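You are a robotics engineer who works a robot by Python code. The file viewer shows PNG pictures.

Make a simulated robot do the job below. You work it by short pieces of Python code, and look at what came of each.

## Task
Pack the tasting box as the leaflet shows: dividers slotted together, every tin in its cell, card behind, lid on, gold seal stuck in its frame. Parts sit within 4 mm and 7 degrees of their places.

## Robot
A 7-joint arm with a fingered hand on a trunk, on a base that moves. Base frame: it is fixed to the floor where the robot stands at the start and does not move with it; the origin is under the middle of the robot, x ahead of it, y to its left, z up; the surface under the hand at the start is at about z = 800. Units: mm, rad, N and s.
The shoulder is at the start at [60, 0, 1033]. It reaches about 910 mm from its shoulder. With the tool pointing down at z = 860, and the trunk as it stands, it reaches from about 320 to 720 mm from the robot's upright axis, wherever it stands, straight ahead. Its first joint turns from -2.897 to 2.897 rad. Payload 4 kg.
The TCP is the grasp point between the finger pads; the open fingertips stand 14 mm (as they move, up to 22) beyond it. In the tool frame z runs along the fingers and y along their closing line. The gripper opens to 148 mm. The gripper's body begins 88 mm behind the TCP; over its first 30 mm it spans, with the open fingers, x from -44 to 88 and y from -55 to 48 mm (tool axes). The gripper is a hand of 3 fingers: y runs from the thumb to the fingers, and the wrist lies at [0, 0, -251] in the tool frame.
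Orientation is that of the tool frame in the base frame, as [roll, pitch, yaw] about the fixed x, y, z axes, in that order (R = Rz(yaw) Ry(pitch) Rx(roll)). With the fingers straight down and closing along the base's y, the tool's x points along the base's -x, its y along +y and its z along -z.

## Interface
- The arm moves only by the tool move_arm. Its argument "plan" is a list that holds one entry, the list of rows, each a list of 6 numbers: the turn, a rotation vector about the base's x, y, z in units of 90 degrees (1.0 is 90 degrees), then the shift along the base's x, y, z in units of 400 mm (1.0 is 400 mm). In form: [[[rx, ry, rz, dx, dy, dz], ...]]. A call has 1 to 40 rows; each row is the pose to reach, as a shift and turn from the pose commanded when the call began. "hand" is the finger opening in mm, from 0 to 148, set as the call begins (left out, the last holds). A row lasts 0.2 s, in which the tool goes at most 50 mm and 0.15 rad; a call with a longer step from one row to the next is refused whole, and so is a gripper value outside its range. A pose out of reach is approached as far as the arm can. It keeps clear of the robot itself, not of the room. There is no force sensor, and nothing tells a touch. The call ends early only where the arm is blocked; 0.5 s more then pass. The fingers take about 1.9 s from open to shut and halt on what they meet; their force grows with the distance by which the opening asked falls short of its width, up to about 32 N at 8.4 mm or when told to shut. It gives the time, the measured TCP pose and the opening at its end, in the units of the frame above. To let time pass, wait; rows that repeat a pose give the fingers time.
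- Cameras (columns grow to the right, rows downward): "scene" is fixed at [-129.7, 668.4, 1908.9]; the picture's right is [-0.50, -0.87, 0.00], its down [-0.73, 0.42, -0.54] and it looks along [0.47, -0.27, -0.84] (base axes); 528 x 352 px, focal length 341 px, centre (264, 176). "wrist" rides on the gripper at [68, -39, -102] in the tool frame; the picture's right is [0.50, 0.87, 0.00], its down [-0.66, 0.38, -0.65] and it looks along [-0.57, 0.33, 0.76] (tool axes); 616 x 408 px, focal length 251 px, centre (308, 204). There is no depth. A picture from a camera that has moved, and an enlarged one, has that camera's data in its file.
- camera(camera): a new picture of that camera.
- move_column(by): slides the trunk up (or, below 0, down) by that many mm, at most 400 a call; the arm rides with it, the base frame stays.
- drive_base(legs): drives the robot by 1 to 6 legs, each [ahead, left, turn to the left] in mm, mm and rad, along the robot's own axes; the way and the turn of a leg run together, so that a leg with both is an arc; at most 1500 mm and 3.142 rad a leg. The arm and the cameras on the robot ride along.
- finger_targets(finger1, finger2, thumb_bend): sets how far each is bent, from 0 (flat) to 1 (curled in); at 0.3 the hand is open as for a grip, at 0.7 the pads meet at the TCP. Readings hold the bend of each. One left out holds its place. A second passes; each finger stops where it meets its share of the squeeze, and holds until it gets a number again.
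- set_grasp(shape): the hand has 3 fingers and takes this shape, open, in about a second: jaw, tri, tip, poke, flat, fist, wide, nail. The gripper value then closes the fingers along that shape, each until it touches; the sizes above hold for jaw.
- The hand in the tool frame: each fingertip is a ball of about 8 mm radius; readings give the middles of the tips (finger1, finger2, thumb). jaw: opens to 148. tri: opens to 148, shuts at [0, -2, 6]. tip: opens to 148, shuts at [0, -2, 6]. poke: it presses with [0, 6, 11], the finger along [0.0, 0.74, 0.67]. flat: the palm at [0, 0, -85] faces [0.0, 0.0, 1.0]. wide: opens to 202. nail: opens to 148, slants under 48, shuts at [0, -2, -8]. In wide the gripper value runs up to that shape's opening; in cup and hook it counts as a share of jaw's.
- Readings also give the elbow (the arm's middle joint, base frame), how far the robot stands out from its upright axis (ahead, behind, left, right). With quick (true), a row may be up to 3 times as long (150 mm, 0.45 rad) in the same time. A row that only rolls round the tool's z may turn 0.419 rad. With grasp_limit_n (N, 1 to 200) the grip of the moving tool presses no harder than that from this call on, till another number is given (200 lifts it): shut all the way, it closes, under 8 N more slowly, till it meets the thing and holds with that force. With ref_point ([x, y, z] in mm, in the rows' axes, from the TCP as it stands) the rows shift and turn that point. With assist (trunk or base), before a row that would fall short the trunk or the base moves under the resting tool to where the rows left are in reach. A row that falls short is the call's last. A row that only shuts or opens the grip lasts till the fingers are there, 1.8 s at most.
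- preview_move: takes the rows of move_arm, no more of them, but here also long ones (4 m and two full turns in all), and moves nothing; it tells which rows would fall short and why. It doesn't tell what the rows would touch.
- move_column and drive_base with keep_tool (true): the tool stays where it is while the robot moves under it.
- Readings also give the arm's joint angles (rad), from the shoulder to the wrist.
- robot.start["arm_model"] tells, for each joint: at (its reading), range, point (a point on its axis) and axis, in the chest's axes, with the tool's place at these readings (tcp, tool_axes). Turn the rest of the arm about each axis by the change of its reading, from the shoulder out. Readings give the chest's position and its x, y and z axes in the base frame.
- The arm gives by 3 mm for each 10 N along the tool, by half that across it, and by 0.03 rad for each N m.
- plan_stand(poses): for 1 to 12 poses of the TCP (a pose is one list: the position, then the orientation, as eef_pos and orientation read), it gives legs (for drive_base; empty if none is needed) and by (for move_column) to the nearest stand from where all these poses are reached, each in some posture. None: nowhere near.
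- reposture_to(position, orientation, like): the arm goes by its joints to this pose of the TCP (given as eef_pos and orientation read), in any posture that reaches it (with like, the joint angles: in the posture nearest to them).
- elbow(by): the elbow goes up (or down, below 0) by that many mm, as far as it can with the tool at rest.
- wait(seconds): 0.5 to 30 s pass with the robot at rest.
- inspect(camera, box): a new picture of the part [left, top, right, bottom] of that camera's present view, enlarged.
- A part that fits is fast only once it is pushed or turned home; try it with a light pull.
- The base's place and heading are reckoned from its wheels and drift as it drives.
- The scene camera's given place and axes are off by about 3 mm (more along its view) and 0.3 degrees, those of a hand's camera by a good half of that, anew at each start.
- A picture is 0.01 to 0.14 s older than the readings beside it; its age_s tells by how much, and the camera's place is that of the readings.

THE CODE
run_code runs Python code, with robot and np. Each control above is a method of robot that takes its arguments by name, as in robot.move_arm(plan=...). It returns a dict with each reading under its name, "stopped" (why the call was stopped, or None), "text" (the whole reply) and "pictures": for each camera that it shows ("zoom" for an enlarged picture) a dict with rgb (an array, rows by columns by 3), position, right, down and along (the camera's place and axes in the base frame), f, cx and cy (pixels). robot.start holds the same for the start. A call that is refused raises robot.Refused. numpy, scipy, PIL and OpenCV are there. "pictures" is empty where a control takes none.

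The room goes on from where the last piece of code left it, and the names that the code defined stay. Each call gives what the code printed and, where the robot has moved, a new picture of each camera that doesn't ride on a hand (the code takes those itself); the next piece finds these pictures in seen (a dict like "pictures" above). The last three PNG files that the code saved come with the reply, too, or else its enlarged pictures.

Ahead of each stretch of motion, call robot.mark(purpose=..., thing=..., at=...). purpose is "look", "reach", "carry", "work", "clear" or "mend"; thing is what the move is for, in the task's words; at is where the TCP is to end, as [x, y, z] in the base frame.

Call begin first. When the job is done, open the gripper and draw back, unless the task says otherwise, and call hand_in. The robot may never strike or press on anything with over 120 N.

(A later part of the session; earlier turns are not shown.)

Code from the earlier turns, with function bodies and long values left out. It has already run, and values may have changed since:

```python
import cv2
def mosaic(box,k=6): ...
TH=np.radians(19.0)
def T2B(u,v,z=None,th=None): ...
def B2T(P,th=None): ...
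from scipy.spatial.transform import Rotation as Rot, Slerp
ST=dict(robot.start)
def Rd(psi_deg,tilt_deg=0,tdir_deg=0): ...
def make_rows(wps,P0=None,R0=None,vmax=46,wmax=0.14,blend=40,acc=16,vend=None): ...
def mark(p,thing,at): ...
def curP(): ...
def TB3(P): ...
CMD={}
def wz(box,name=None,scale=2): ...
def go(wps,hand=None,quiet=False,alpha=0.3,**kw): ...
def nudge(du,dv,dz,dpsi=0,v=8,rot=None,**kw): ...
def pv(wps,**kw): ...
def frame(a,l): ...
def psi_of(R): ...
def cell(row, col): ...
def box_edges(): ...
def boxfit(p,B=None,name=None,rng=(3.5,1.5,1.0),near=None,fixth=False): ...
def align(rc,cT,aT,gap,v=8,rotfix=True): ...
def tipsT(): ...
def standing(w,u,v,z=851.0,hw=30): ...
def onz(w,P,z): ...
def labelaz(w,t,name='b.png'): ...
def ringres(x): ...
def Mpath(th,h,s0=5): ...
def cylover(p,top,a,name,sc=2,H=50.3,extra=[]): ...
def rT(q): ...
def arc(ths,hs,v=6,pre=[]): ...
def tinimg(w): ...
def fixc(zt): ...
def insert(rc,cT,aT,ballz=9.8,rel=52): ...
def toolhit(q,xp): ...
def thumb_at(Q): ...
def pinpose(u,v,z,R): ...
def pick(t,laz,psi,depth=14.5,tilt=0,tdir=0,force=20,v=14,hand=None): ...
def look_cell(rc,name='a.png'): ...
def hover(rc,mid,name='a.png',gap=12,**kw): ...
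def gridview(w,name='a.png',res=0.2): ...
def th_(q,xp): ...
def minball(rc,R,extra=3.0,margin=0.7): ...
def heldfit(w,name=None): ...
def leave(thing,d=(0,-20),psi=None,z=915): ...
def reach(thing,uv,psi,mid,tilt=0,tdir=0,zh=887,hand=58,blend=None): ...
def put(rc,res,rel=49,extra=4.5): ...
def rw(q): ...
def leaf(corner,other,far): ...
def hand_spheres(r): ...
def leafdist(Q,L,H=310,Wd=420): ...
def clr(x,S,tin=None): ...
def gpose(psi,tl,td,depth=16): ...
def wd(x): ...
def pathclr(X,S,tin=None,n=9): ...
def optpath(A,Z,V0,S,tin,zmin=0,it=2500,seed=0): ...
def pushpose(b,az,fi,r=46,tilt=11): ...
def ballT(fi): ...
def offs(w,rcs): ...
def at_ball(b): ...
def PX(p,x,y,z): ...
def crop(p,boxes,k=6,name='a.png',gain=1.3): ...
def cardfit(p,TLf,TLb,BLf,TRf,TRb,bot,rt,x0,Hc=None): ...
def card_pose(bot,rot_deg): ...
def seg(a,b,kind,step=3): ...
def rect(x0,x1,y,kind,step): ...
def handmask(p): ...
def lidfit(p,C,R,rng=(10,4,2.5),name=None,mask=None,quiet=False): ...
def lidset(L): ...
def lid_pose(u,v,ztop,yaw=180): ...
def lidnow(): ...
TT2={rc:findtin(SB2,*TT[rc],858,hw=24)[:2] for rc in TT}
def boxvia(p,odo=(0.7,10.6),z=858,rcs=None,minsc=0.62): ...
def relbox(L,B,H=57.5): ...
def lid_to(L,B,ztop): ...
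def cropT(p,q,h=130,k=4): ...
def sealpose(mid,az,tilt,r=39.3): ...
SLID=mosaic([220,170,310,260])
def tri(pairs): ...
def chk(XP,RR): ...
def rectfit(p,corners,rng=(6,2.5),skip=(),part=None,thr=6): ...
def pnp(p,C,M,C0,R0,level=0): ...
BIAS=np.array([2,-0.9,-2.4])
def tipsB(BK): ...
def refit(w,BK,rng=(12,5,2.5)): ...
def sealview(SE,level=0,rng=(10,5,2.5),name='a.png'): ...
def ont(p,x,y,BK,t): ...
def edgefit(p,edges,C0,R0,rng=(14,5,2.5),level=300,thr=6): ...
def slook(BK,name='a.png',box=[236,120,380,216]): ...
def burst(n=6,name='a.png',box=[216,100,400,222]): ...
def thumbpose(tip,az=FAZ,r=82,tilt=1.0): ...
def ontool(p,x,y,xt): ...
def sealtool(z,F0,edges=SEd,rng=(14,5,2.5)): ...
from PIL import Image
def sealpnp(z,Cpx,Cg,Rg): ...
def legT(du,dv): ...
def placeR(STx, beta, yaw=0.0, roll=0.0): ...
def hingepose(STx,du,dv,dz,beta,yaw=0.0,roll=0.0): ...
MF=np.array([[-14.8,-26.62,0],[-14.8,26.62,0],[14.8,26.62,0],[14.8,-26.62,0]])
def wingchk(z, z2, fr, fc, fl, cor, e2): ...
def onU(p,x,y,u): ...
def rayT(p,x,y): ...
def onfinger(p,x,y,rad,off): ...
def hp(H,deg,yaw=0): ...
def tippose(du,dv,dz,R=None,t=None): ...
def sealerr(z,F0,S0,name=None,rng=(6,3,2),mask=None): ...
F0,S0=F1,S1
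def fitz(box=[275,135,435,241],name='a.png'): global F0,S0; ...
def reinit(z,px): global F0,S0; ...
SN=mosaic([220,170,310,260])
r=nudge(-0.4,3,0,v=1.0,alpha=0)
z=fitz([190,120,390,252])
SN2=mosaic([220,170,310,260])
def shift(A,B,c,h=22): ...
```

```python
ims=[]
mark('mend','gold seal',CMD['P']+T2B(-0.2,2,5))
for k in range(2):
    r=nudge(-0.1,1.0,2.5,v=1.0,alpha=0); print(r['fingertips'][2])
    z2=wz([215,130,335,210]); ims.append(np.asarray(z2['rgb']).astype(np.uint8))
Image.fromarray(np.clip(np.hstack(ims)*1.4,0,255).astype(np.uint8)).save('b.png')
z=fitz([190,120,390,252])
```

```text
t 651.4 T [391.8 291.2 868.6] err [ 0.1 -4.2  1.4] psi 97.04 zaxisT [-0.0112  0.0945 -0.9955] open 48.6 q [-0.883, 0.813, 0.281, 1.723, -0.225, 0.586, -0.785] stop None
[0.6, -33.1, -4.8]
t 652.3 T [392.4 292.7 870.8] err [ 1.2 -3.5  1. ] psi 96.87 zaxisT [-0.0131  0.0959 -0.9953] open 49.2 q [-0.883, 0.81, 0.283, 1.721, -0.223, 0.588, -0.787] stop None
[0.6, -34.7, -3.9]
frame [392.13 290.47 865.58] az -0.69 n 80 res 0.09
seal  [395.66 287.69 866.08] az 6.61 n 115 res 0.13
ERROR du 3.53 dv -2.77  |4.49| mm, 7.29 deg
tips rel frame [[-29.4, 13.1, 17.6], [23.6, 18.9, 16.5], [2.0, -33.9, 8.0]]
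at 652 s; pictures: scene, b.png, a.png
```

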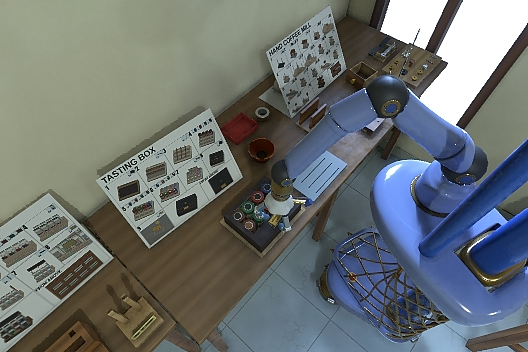

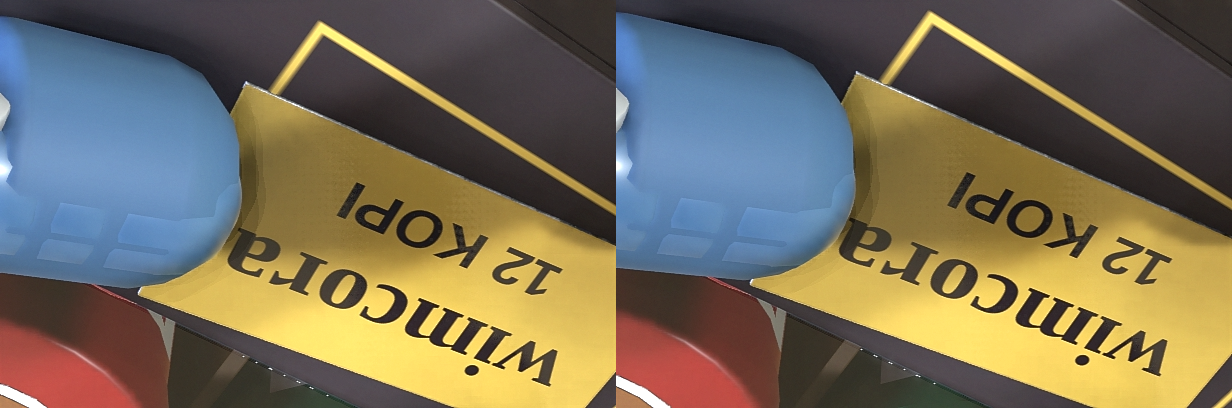

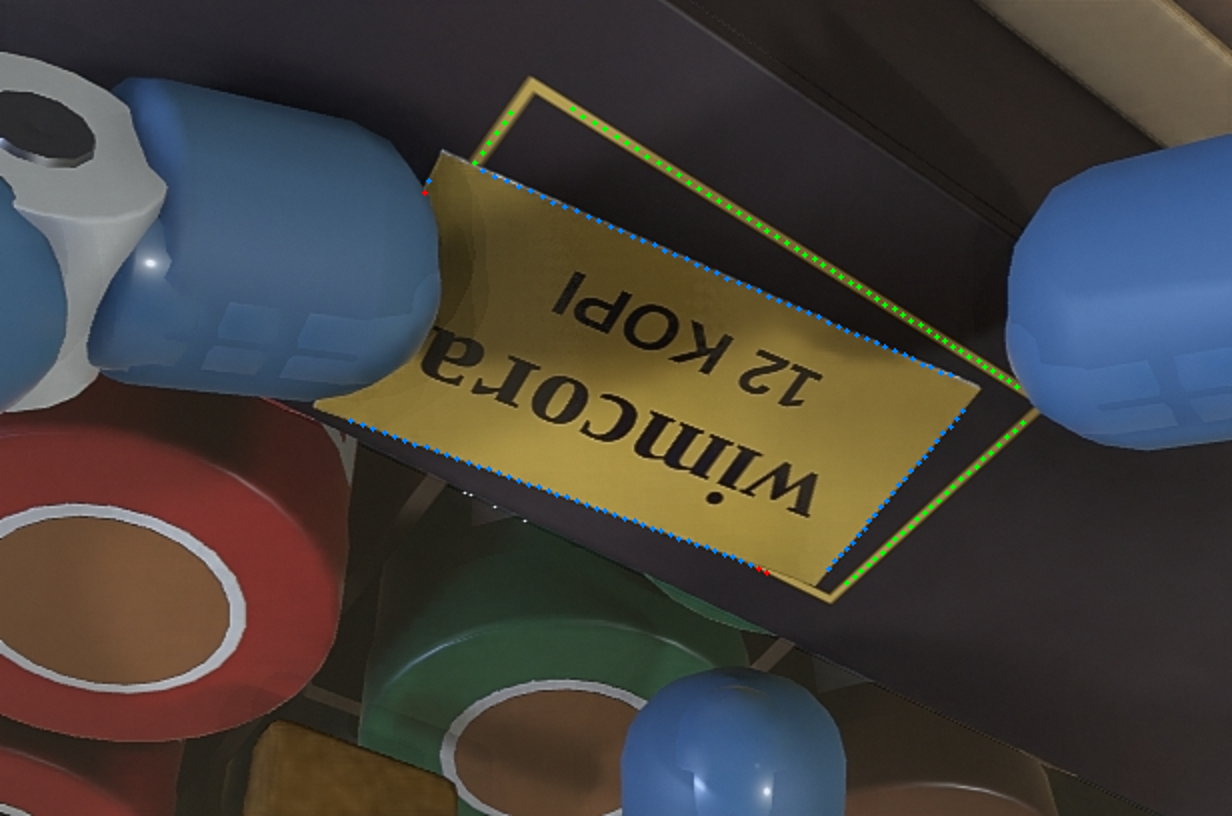

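```python
ims=[]
mark('mend','gold seal',CMD['P']+T2B(0,1.2,5))
for k in range(2):
    r=nudge(0,0.6,2.5,v=1.0,alpha=0); print(r['fingertips'][2])
    z2=wz([205,120,335,206]); ims.append(np.asarray(z2['rgb']).astype(np.uint8))
Image.fromarray(np.clip(np.hstack(ims)*1.4,0,255).astype(np.uint8)).save('b.png')
z=fitz([190,110,390,242])
```

```text
t 653.4 T [392.2 293.9 872.7] err [ 0.9 -2.7  0.2] psi 96.94 zaxisT [-0.0133  0.1003 -0.9949] open 49.1 q [-0.881, 0.808, 0.286, 1.721, -0.22, 0.59, -0.787] stop None
[-0.1, -35.2, -2.6]
t 654.1 T [392.3 296.2 874.9] err [ 1.  -0.2 -0.2] psi 96.95 zaxisT [-0.0114  0.1038 -0.9945] open 48.1 q [-0.881, 0.805, 0.291, 1.717, -0.218, 0.593, -0.787] stop None
[-0.6, -32.4, -8.8]
frame [392.18 288.58 865.09] az -0.62 n 80 res 0.10
seal  [395.75 285.83 865.59] az 6.82 n 104 res 0.16
ERROR du 3.57 dv -2.75  |4.50| mm, 7.44 deg
tips rel frame [[-29.7, 18.4, 22.3], [23.3, 24.2, 21.4], [2.8, -26.6, 17.5]]
at 654 s; pictures: scene, b.png, a.png
```

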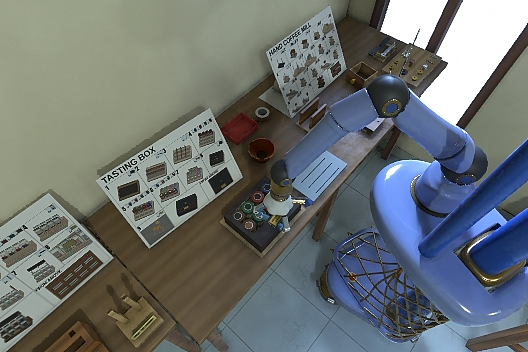

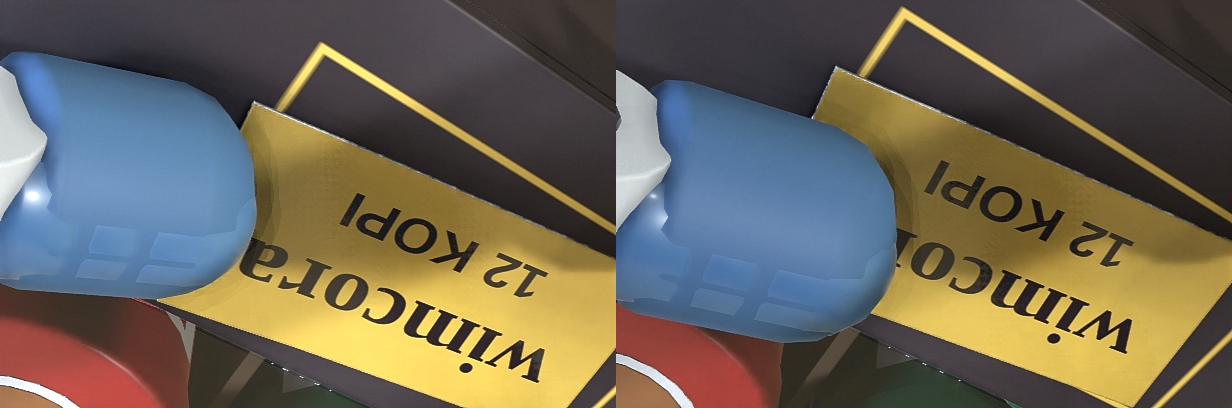

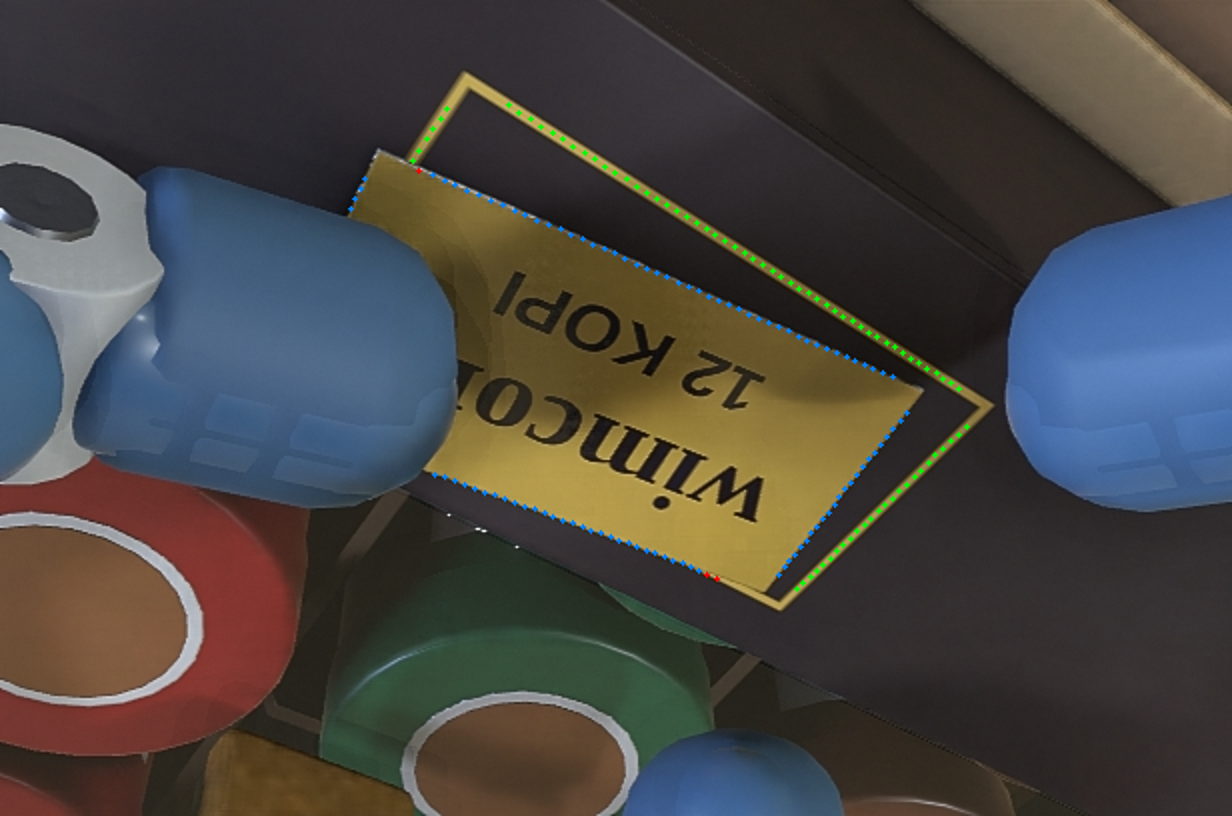

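```python
FCc=np.r_[F0[:2],865.3]
RN=Rd(160,6,160); TN=np.array(ST['fingertips'][2])
P,R=tippose(27.4,-28.4,15,R=RN,t=TN)
Pm,Rm=tippose(18,-33,22,R=Rd(128,6,128),t=TN)
W=[(Pm,Rm,14),(P,R,8)]
XP,RR=make_rows(W,P0=CMD['P'],R0=CMD['R'],blend=10)
# knuckles against the knob
K=[np.array([*(np.array(d)*r_),z_,rad]) for d in ([0,-1],[0.866,0.5],[-0.866,0.5]) for r_,z_,rad in((32,-8,9),(43,-13,10),(53,-17,12),(57,-30,11),(62,-47,13.5))]; K=np.array(K)
for P_,R_ in zip(XP,RR):
    Q=np.array([B2T(P_+R_.apply(k[:3]+BIAS)) for k in K])-FCc; d=np.maximum(np.abs(Q-[60.2,0,10])-[3,11.5,10],0); print((np.linalg.norm(d,axis=1)-K[:,3]).min().round(1),(Q[:,2]-K[:,3]).min().round(1),end=' | ')
r=pv(W,blend=10)
```

```text
21.4 8.0 | 23.9 8.6 | 27.9 9.6 | 32.5 10.5 | 36.4 10.9 | 32.5 10.5 | 27.8 9.5 | 22.9 8.0 | 18.6 6.5 | 15.8 5.6 | 14.7 5.2 | 11 rows; every row is in reach
fingertips at the last pose, as now bent (base frame): [[264.0, 358.0, 882.0], [265.0, 412.0, 882.0], [312.0, 384.0, 877.0]]
at 654 s; pictures: scene
```

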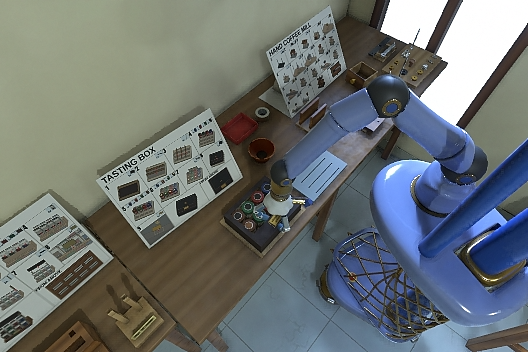

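```python
mark('mend','gold seal',P)
r=go(W,blend=10); print(r['fingertips'])
z=fitz([200,110,400,242])
```

```text
t 656.6 T [388.3 273.  873. ] err [ 0.6 -0.3  0.4] psi 160.13 zaxisT [-0.0953  0.0372 -0.9947] open 48.1 q [-0.674, 0.887, 0.548, 1.679, -0.48, 0.77, -1.73] stop None
[[26.2, 16.4, -8.5], [-27.1, 15.7, -7.6], [-0.6, -32.4, -8.8]]
frame [393.97 287.64 865.19] az -0.41 n 76 res 0.03
seal  [395.57 284.87 865.69] az 7.04 n 54 res 0.43
ERROR du 1.59 dv -2.77  |3.20| mm, 7.45 deg
tips rel frame [[-28.7, -36.3, 20.1], [-10.0, 13.6, 19.3], [26.1, -27.6, 15.5]]
at 657 s; pictures: scene, a.png
```

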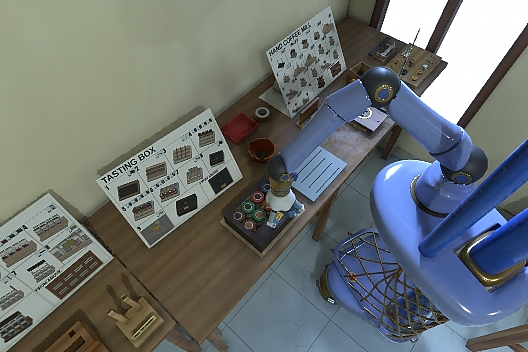

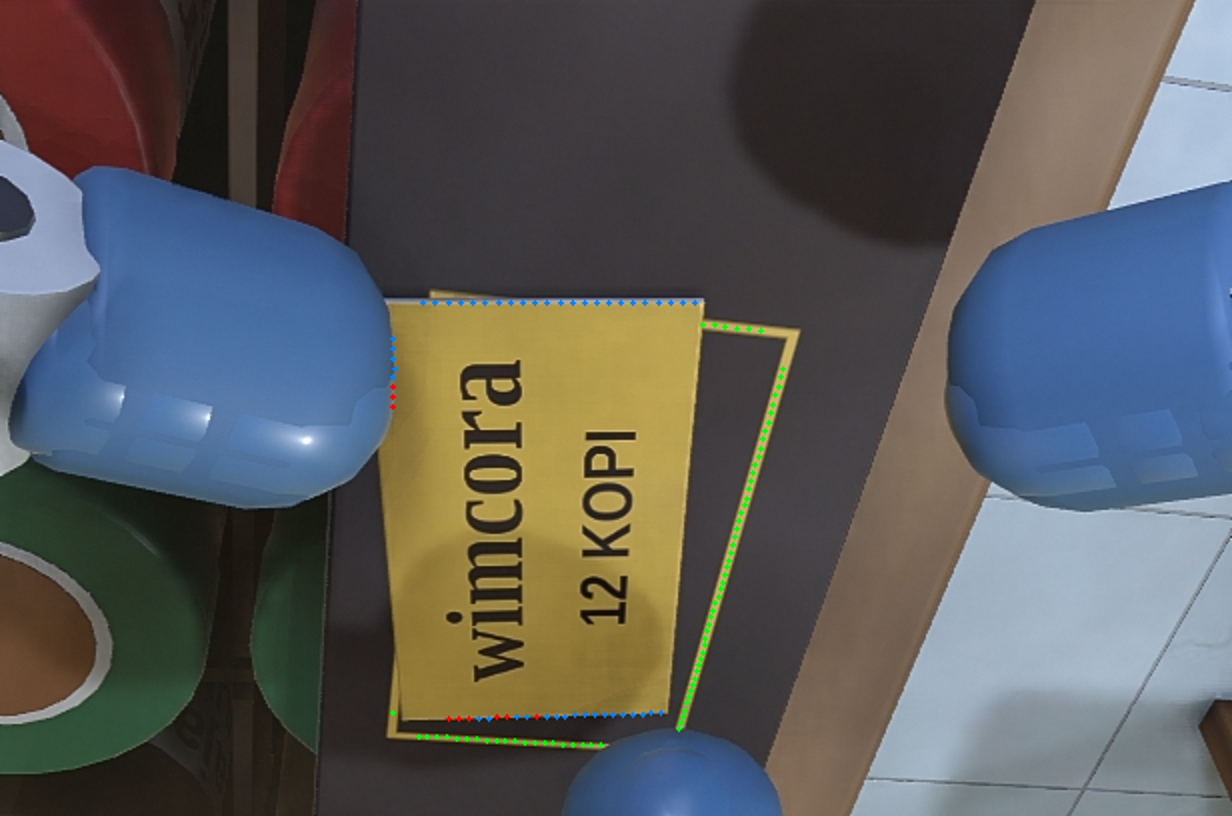

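```python
S0=F0+[3.55,-2.77,0,np.radians(7.28)]
z=wz([200,110,400,242]); F0,S0=sealerr(z,F0,S0,None,rng=(3,2))
Pa=CMD['P']+T2B(1.4,-0.7,0)
mark('mend','gold seal',Pa+T2B(0,0,-9.7))
r=go([(Pa+T2B(0,0,-5),None,4),(Pa+T2B(0,0,-9.7),None,1.5)],blend=2,alpha=0); print(r['fingertips'])
z=fitz([200,110,400,242])
```

```text
frame [393.97 287.66 865.18] az -0.42 n 76 res 0.00
seal  [397.53 285.12 865.68] az 6.83 n 121 res 0.20
ERROR du 3.56 dv -2.54  |4.37| mm, 7.25 deg
t 657.9 T [389.4 271.7 864.2] err [-0.1 -1.   1.7] psi 160.03 zaxisT [-0.0942  0.0382 -0.9948] open 48.1 q [-0.677, 0.904, 0.539, 1.674, -0.489, 0.754, -1.724] stop None
[[26.2, 16.4, -8.5], [-27.1, 15.7, -7.6], [0.6, -31.7, -8.6]]
frame [393.44 287.28 864.92] az -0.53 n 57 res 0.03
seal  [397.   284.71 865.42] az 6.66 n 113 res 0.10
ERROR du 3.56 dv -2.58  |4.39| mm, 7.19 deg
tips rel frame [[-27.2, -37.2, 11.6], [-8.4, 12.7, 10.9], [26.6, -29.5, 6.9]]
at 658 s; pictures: scene, a.png
```

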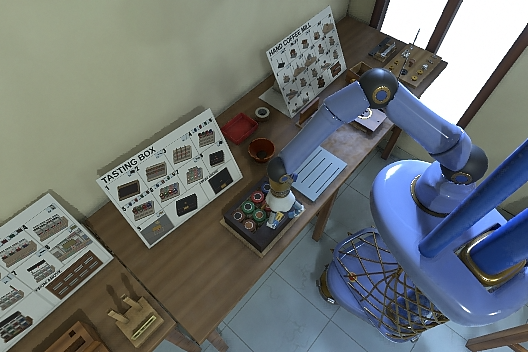

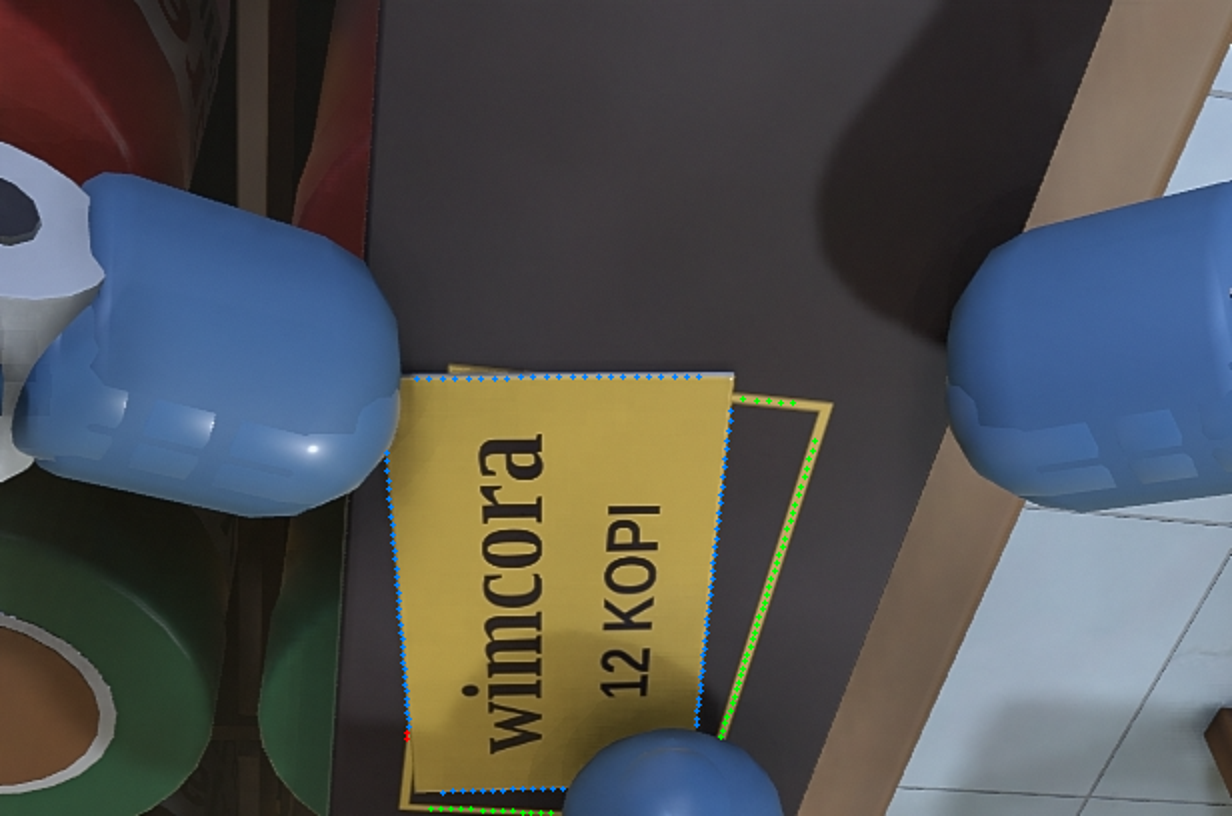

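```python
mark('mend','gold seal',CMD['P']+T2B(-5,1.8,-0.5))
r=go([(CMD['P']+T2B(0,0.8,0),None,1),(CMD['P']+T2B(-5,1.8,-0.5),None,1.0)],blend=0.3,alpha=0); print(r['fingertips'])
z=fitz([200,110,400,242])
```

```text
t 659.2 T [385.9 273.1 864.8] err [ 2.1 -1.7  3.2] psi 160.06 zaxisT [-0.0875  0.0377 -0.9955] open 48.1 q [-0.684, 0.895, 0.536, 1.688, -0.492, 0.745, -1.714] stop None
[[26.2, 16.4, -8.5], [-27.1, 15.7, -7.6], [0.5, -32.2, -8.3]]
frame [392.54 287.62 864.69] az -0.51 n 62 res 0.01
seal  [396.05 285.1  865.19] az 6.70 n 117 res 0.17
ERROR du 3.51 dv -2.52  |4.32| mm, 7.22 deg
tips rel frame [[-29.8, -36.2, 12.3], [-11.1, 13.7, 11.6], [24.4, -28.5, 7.6]]
at 659 s; pictures: scene, a.png
```

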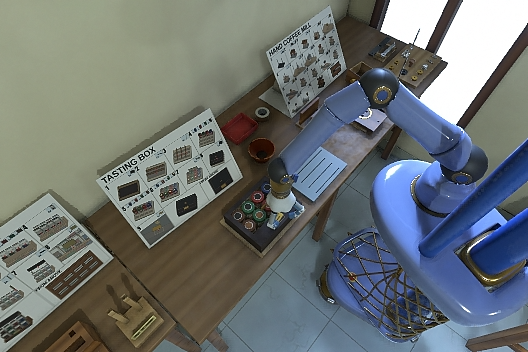

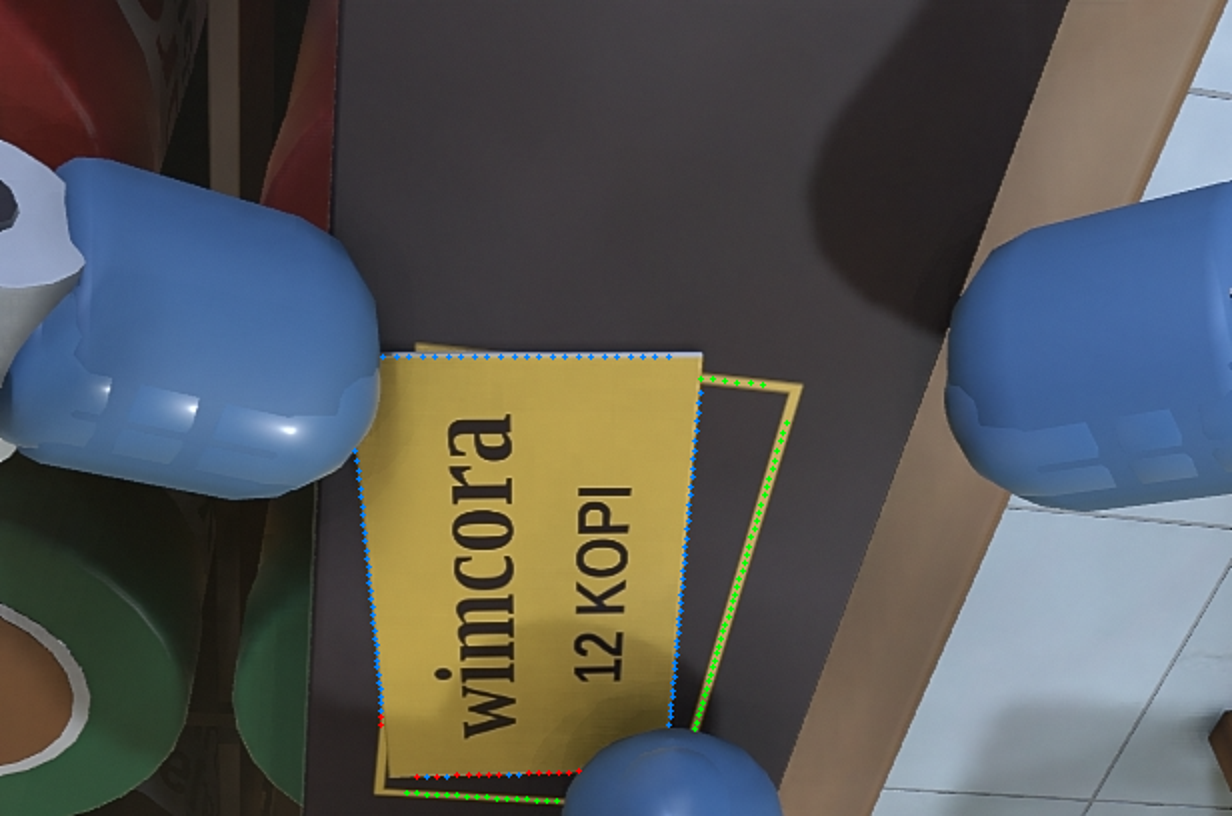

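```python
mark('mend','gold seal',CMD['P']+T2B(-6,1.2,0))
for k in range(2):
    r=nudge(-3,0.6,0,v=1.0,alpha=0); print(r['fingertips'][2])
    z=fitz([200,110,400,242])
    if abs(np.degrees(S0[3]-F0[3]))<6.3 or np.linalg.norm(CMD['err'][:2])>5.5: break
```

```text
OFF TARGET time: 660.1
eef_pos: [276.6, 384.8, 864.6]
orientation: [3.05, 0.003, -1.588]
opening: 48.6
shape: nail
bend: [0.61, 0.61, 0.48]
fingertips: [[26.2, 16.4, -8.5], [-27.1, 15.7, -7.6], [0.5, -32.2, -8.3]]
joint angles: [-0.689, 0.89, 0.536, 1.693, -0.494, 0.742, -1.707]
elbow: [269.5, 146.9, 1336.8]
joints allow a turn about the tool's z of: [5.76, -1.745]
trunk travel left (down, up): [-584.0, 6.0]
robot x, y, heading: [-2.6, -42.3, -0.023]
stands out: [354.0, 318.0, 506.0, 317.0]
chest position: [-4.1, -40.6, 1147.8]
chest axes: [[0.9997, -0.0229, -0.0002], [0.0229, 0.9997, 0.0], [0.0002, 0.0, 1.0]]
t 660.1 T [384.3 273.6 864.6] err [ 4.1 -1.8  2.9] psi 160.15 zaxisT [-0.0865  0.0378 -0.9955] open 48.6 q [-0.689, 0.89, 0.536, 1.693, -0.494, 0.742, -1.707] stop None
[0.5, -32.2, -8.3]
frame [392.91 287.42 864.2 ] az -0.50 n 64 res 0.01
seal  [396.43 284.84 864.7 ] az 6.74 n 116 res 0.21
ERROR du 3.52 dv -2.58  |4.36| mm, 7.24 deg
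tips rel frame [[-31.8, -35.6, 12.6], [-13.1, 14.4, 11.9], [22.4, -27.8, 7.9]]
OFF TARGET time: 661.3
eef_pos: [275.8, 383.9, 866.8]
orientation: [3.054, 0.005, -1.588]
opening: 48.6
shape: nail
bend: [0.61, 0.61, 0.49]
fingertips: [[26.2, 16.4, -8.5], [-27.1, 15.7, -7.6], [0.0, -32.5, -7.1]]
joint angles: [-0.695, 0.887, 0.532, 1.698, -0.497, 0.737, -1.698]
elbow: [260.6, 146.2, 1337.3]
joints allow a turn about the tool's z of: [5.76, -1.745]
trunk travel left (down, up): [-584.0, 6.0]
robot x, y, heading: [-2.6, -42.3, -0.023]
stands out: [352.0, 318.0, 506.0, 317.0]
chest position: [-3.5, -42.3, 1148.5]
chest axes: [[0.9997, -0.0231, -0.0006], [0.0231, 0.9997, 0.0003], [0.0006, -0.0003, 1.0]]
t 661.3 T [382.4 273.3 865.6] err [ 5.6 -3.   4.4] psi 160.03 zaxisT [-0.0814  0.0371 -0.996 ] open 48.6 q [-0.695, 0.887, 0.532, 1.698, -0.497, 0.737, -1.698] stop None
[0.0, -32.5, -7.1]
frame [391.92 286.91 864.54] az -0.57 n 67 res 0.01
seal  [395.45 284.17 865.04] az 6.69 n 118 res 0.19
ERROR du 3.53 dv -2.74  |4.47| mm, 7.25 deg
tips rel frame [[-32.8, -35.2, 13.1], [-14.0, 14.7, 12.5], [21.8, -27.2, 7.6]]
at 661 s; pictures: scene, a.png
```

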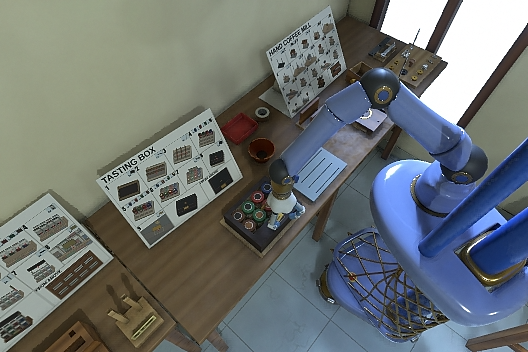

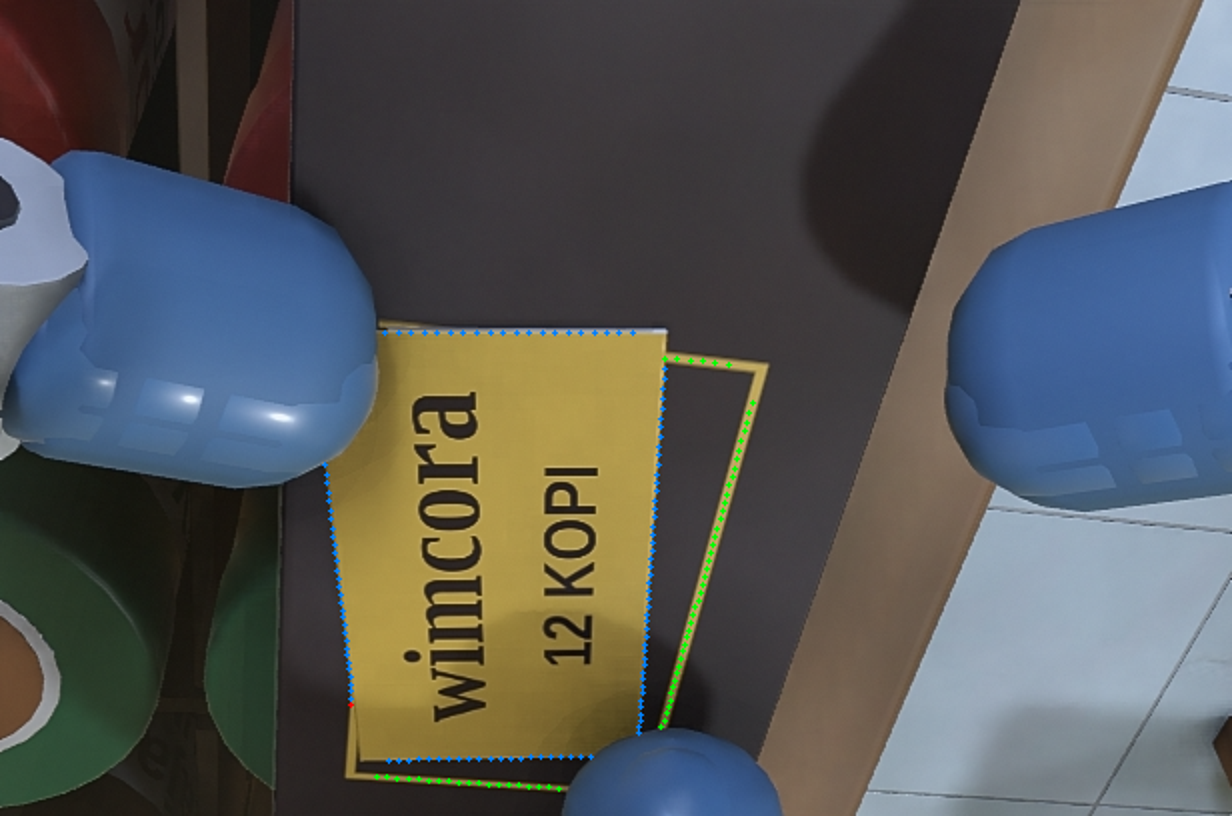

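```python
mark('mend','gold seal',CMD['P']+T2B(-5,1,1.5))
for k in range(2):
    r=nudge(-2.5,0.6,0.8,v=1.0,alpha=0,quiet=True); print(CMD['err'].round(1),r['fingertips'][2])
    z=fitz([200,110,400,242])
    if abs(np.degrees(S0[3]-F0[3]))<6.3 or np.linalg.norm(CMD['err'][:2])>7.2: break
```

```text
[ 0.4 -0.7  2.6] [0.0, -25.2, -7.6]
frame [393.15 286.62 865.37] az -0.57 n 80 res 0.01
seal  [396.69 283.79 865.87] az 6.75 n 96 res 0.11
ERROR du 3.53 dv -2.83  |4.52| mm, 7.32 deg
tips rel frame [[-40.1, -32.7, 12.0], [-21.4, 17.2, 11.3], [7.7, -22.1, 7.3]]
[-0.7 -0.1  1.9] [-0.7, -31.1, -8.8]
frame [393.79 287.12 865.65] az -0.45 n 80 res 0.01
seal  [397.32 284.29 866.15] az 6.89 n 100 res 0.10
ERROR du 3.54 dv -2.83  |4.53| mm, 7.34 deg
tips rel frame [[-44.0, -32.2, 12.1], [-25.3, 17.7, 11.4], [9.7, -22.9, 7.9]]
at 664 s; pictures: scene, a.png
```

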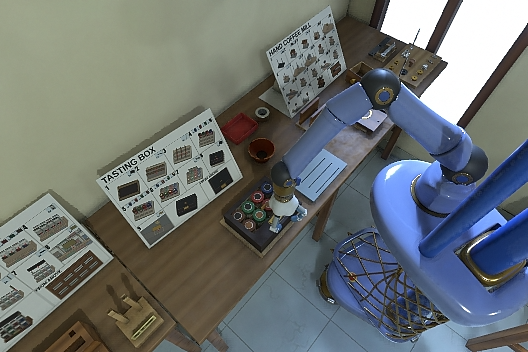

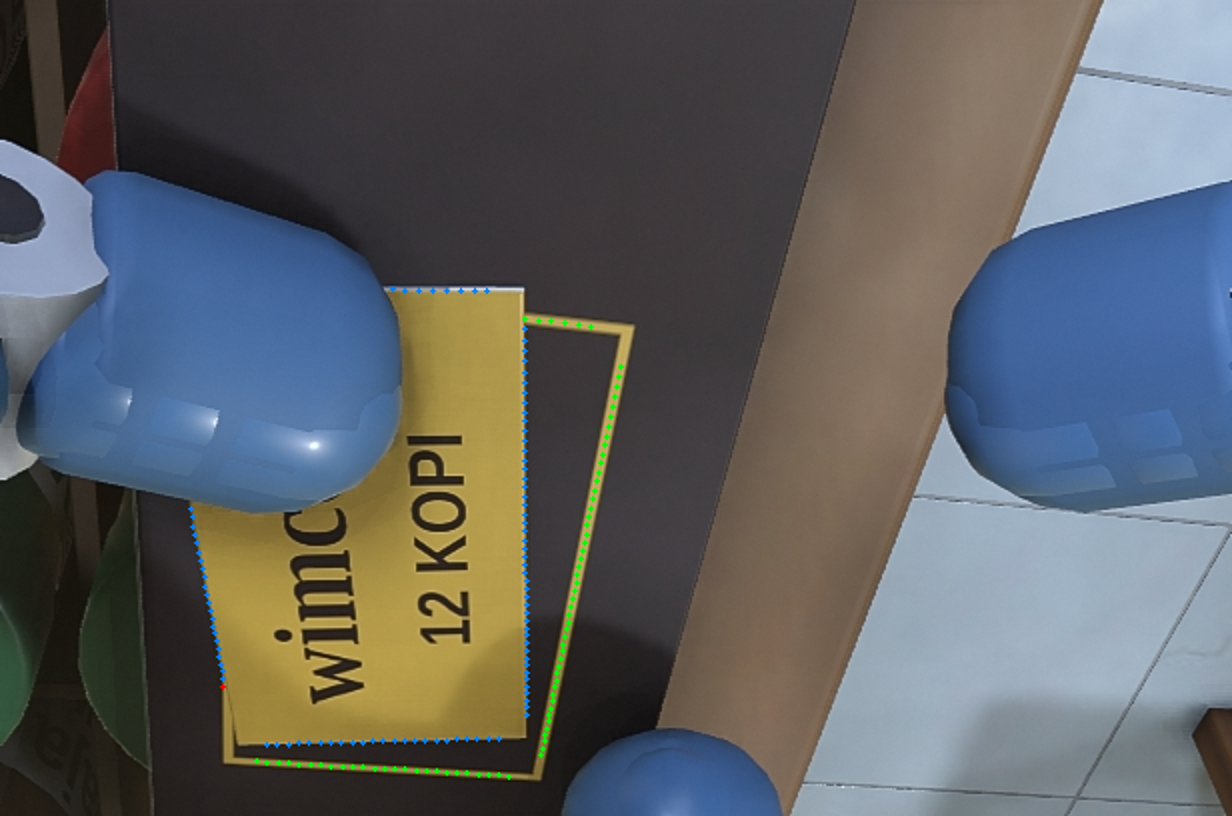

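```python
FCc=np.r_[F0[:2]+[-1.5,0.8],865.3]
RN=Rd(97,12,97); TN=np.array([0,-43,-2.])
P,R=tippose(7,-37,20,R=RN,t=TN)
mark('mend','gold seal',P)
r=go([(CMD['P']+T2B(0,0,16),None,8)],quiet=True,vend=8)
Pm,Rm=tippose(14,-36,27,R=Rd(128,9,128),t=TN)
r=go([(Pm,Rm,14),(P,R,8)],hand=70,blend=10); print(r['opening'],r['fingertips'])
S0=F0+[3.55,-2.77,0,np.radians(7.28)]
z=wz([150,100,370,246],'a.png',2)
print('tips rel frame',np.array([B2T(z['P']+z['R'].apply(np.array(t)+BIAS))-FCc for t in ST['fingertips']]).round(1).tolist())
```

```text
t 667.0 T [395.6 294.  890.5] err [-0.4 -0.9  0.5] psi 97.17 zaxisT [-0.023   0.2065 -0.9782] open 69.6 q [-0.766, 0.766, 0.368, 1.777, -0.15, 0.525, -0.897] stop None
69.6 [[36.7, 22.0, 5.0], [-37.6, 21.2, 4.4], [-0.2, -43.3, 3.6]]
tips rel frame [[-37.7, 22.3, 26.9], [36.1, 30.6, 27.6], [6.9, -36.8, 14.8]]
at 667 s; pictures: scene, a.png
```

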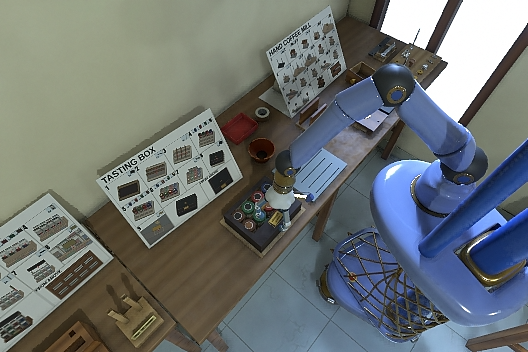

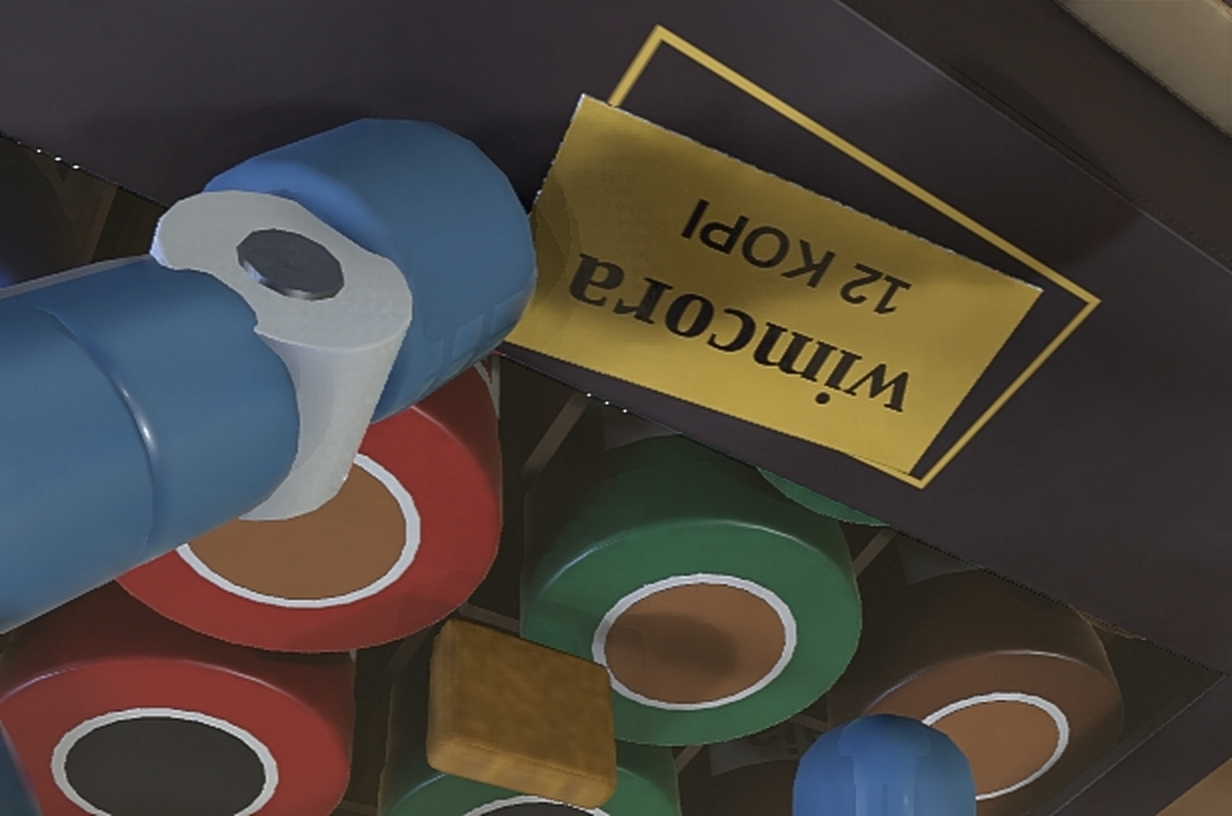

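```python
print(curP(), B2T(curP()) if True else None)
print(F0,S0,FCc,BIAS)
z=wz([150,100,370,246],'a.png',2)
```

```text
[278.3256021  406.78934537 890.50714965] [395.59968328 294.01292979 890.50714965]
[393.78835795 287.11859862 865.65299445  -0.00793642] [397.33835795 284.34859862 865.65299445   0.11912355] [392.28835795 287.91859862 865.3       ] [ 2.  -0.9 -2.4]
at 667 s; pictures: a.png
```

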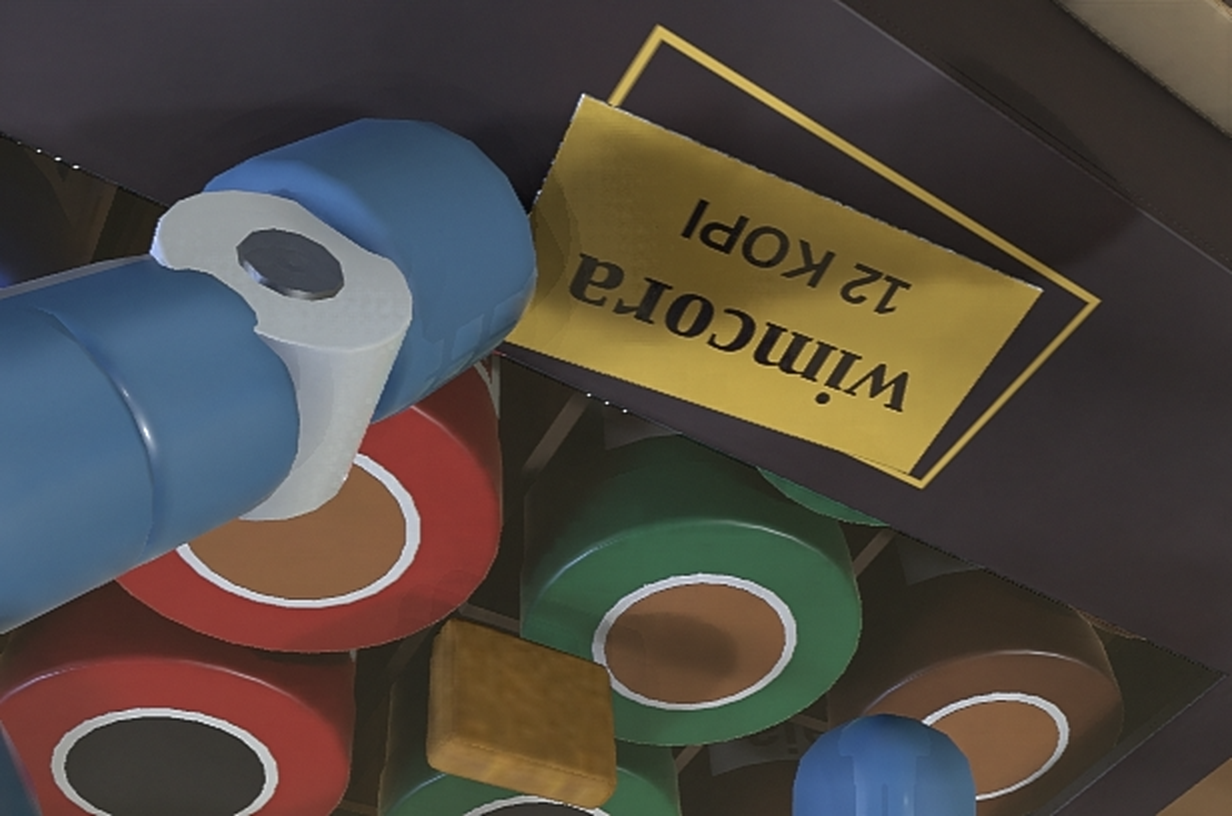

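```python
reinit(z,[[659,33],[1094,300],[919,484]])
S0=F0+np.array([3.55,-2.77,0,np.radians(7.28)])
print(F0)
z=fitz([150,100,370,246])
print(ST['fingertips'], ST.get('finger_bends'), CMD['err'])
print([k for k in ST.keys()])
```

```text
at [392.79 287.96 865.14] normal [-0.    0.01] az -0.45 res 0.44
[392.79277994 287.95696634 865.14231204  -0.00793485]
frame [392.51 287.79 865.75] az -0.54 n 80 res 0.01
seal  [396.06 285.02 866.25] az 6.73 n 125 res 0.11
ERROR du 3.55 dv -2.77  |4.50| mm, 7.28 deg
tips rel frame [[-38.0, 22.4, 26.5], [35.9, 30.8, 27.1], [6.7, -36.7, 14.4]]
[[36.7, 22.0, 5.0], [-37.6, 21.2, 4.4], [-0.2, -43.3, 3.6]] None [-0.41661655 -0.85823601  0.48566565]
['stopped', 'text', 'time', 'eef_pos', 'orientation', 'opening', 'shape', 'bend', 'fingertips', 'joint angles', 'elbow', 'trunk travel left (down, up)', 'robot x, y, heading', 'stands out', 'chest position', 'chest axes', 'pictures', 'arm_model', "joints allow a turn about the tool's z of", 'taken', '3.40 times; it has an f, cx and cy of its own', '1.70 times; it has an f, cx and cy of its own']
at 667 s; pictures: a.png
```

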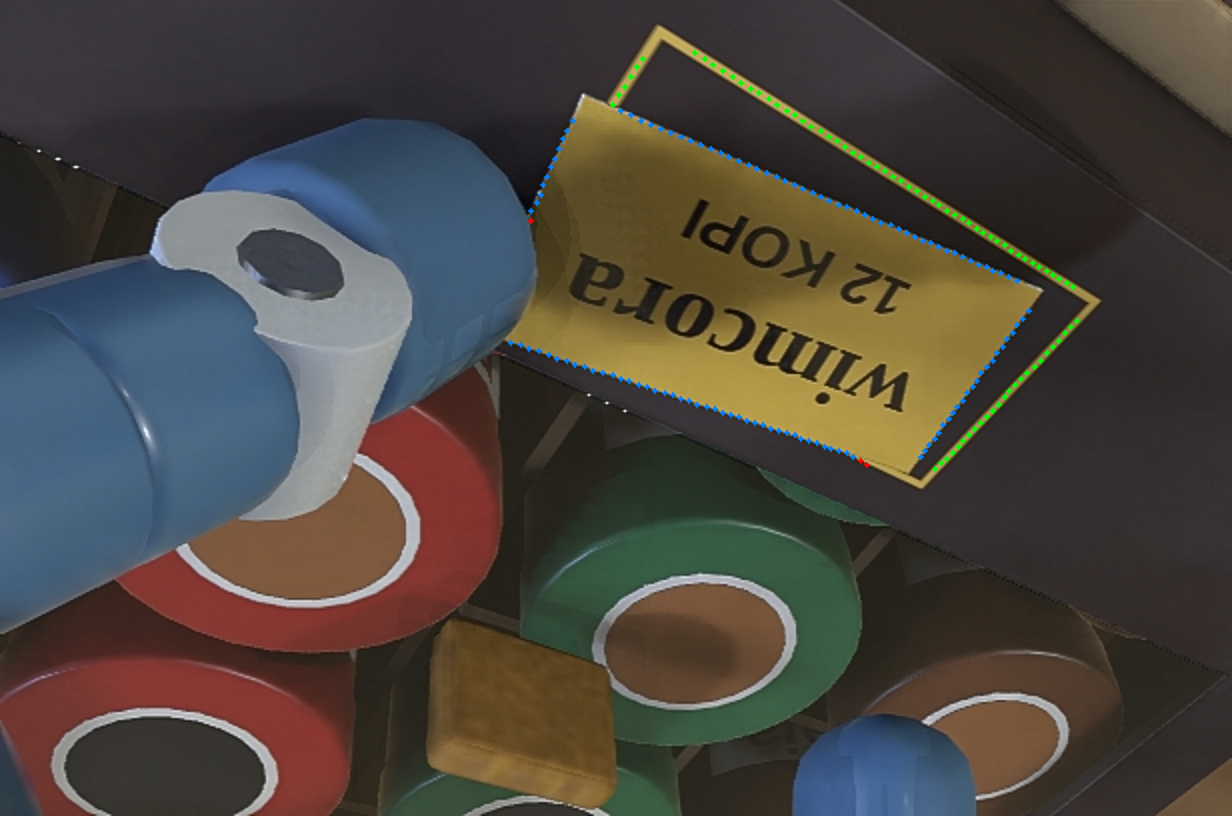

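```python
tgt=CMD['P']+T2B(-1.5,1.5,-5.5-9)
mark('mend','gold seal',tgt)
go([(CMD['P']+T2B(-1.5,1.5,-4.5),CMD['R'],15),(tgt,CMD['R'],8)],alpha=0)
print(CMD['err'],B2T(CMD['err']),ST['fingertips'],ST['bend'])
z=fitz([150,100,370,246])
```

```text
OFF TARGET time: 667.9
eef_pos: [278.3, 406.6, 883.2]
orientation: [2.958, 0.003, -2.693]
opening: 69.0
shape: nail
bend: [0.51, 0.51, 0.49]
fingertips: [[36.7, 22.0, 5.0], [-37.6, 21.2, 4.4], [0.5, -40.8, 3.5]]
joint angles: [-0.801, 0.785, 0.342, 1.759, -0.164, 0.532, -0.871]
elbow: [233.0, 151.2, 1360.2]
joints allow a turn about the tool's z of: [4.887, -2.793]
trunk travel left (down, up): [-584.0, 6.0]
robot x, y, heading: [-2.6, -42.4, -0.023]
stands out: [346.0, 318.0, 518.0, 317.0]
chest position: [-4.8, -43.4, 1148.7]
chest axes: [[0.9997, -0.0231, 0.0006], [0.0231, 0.9997, 0.0012], [-0.0007, -0.0012, 1.0]]
t 667.9 T [394.7 294.2 881.1] err [ 0.6 -2.5  7.6] psi 96.84 zaxisT [-0.0176  0.1846 -0.9827] open 69.0 q [-0.801, 0.785, 0.342, 1.759, -0.164, 0.532, -0.871] stop None
[ 0.55812901 -2.53049249  7.60720392] [-0.29612643 -2.57433668  7.60720392] [[36.7, 22.0, 5.0], [-37.6, 21.2, 4.4], [0.5, -40.8, 3.5]] [0.51, 0.51, 0.49]
frame [392.03 288.34 863.38] az -0.65 n 80 res 0.06
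seal  [395.58 285.55 863.88] az 6.58 n 122 res 0.12
ERROR du 3.55 dv -2.80  |4.52| mm, 7.23 deg
tips rel frame [[-38.3, 22.3, 18.9], [35.6, 30.2, 19.7], [5.0, -35.0, 8.9]]
at 668 s; pictures: scene, a.png
```

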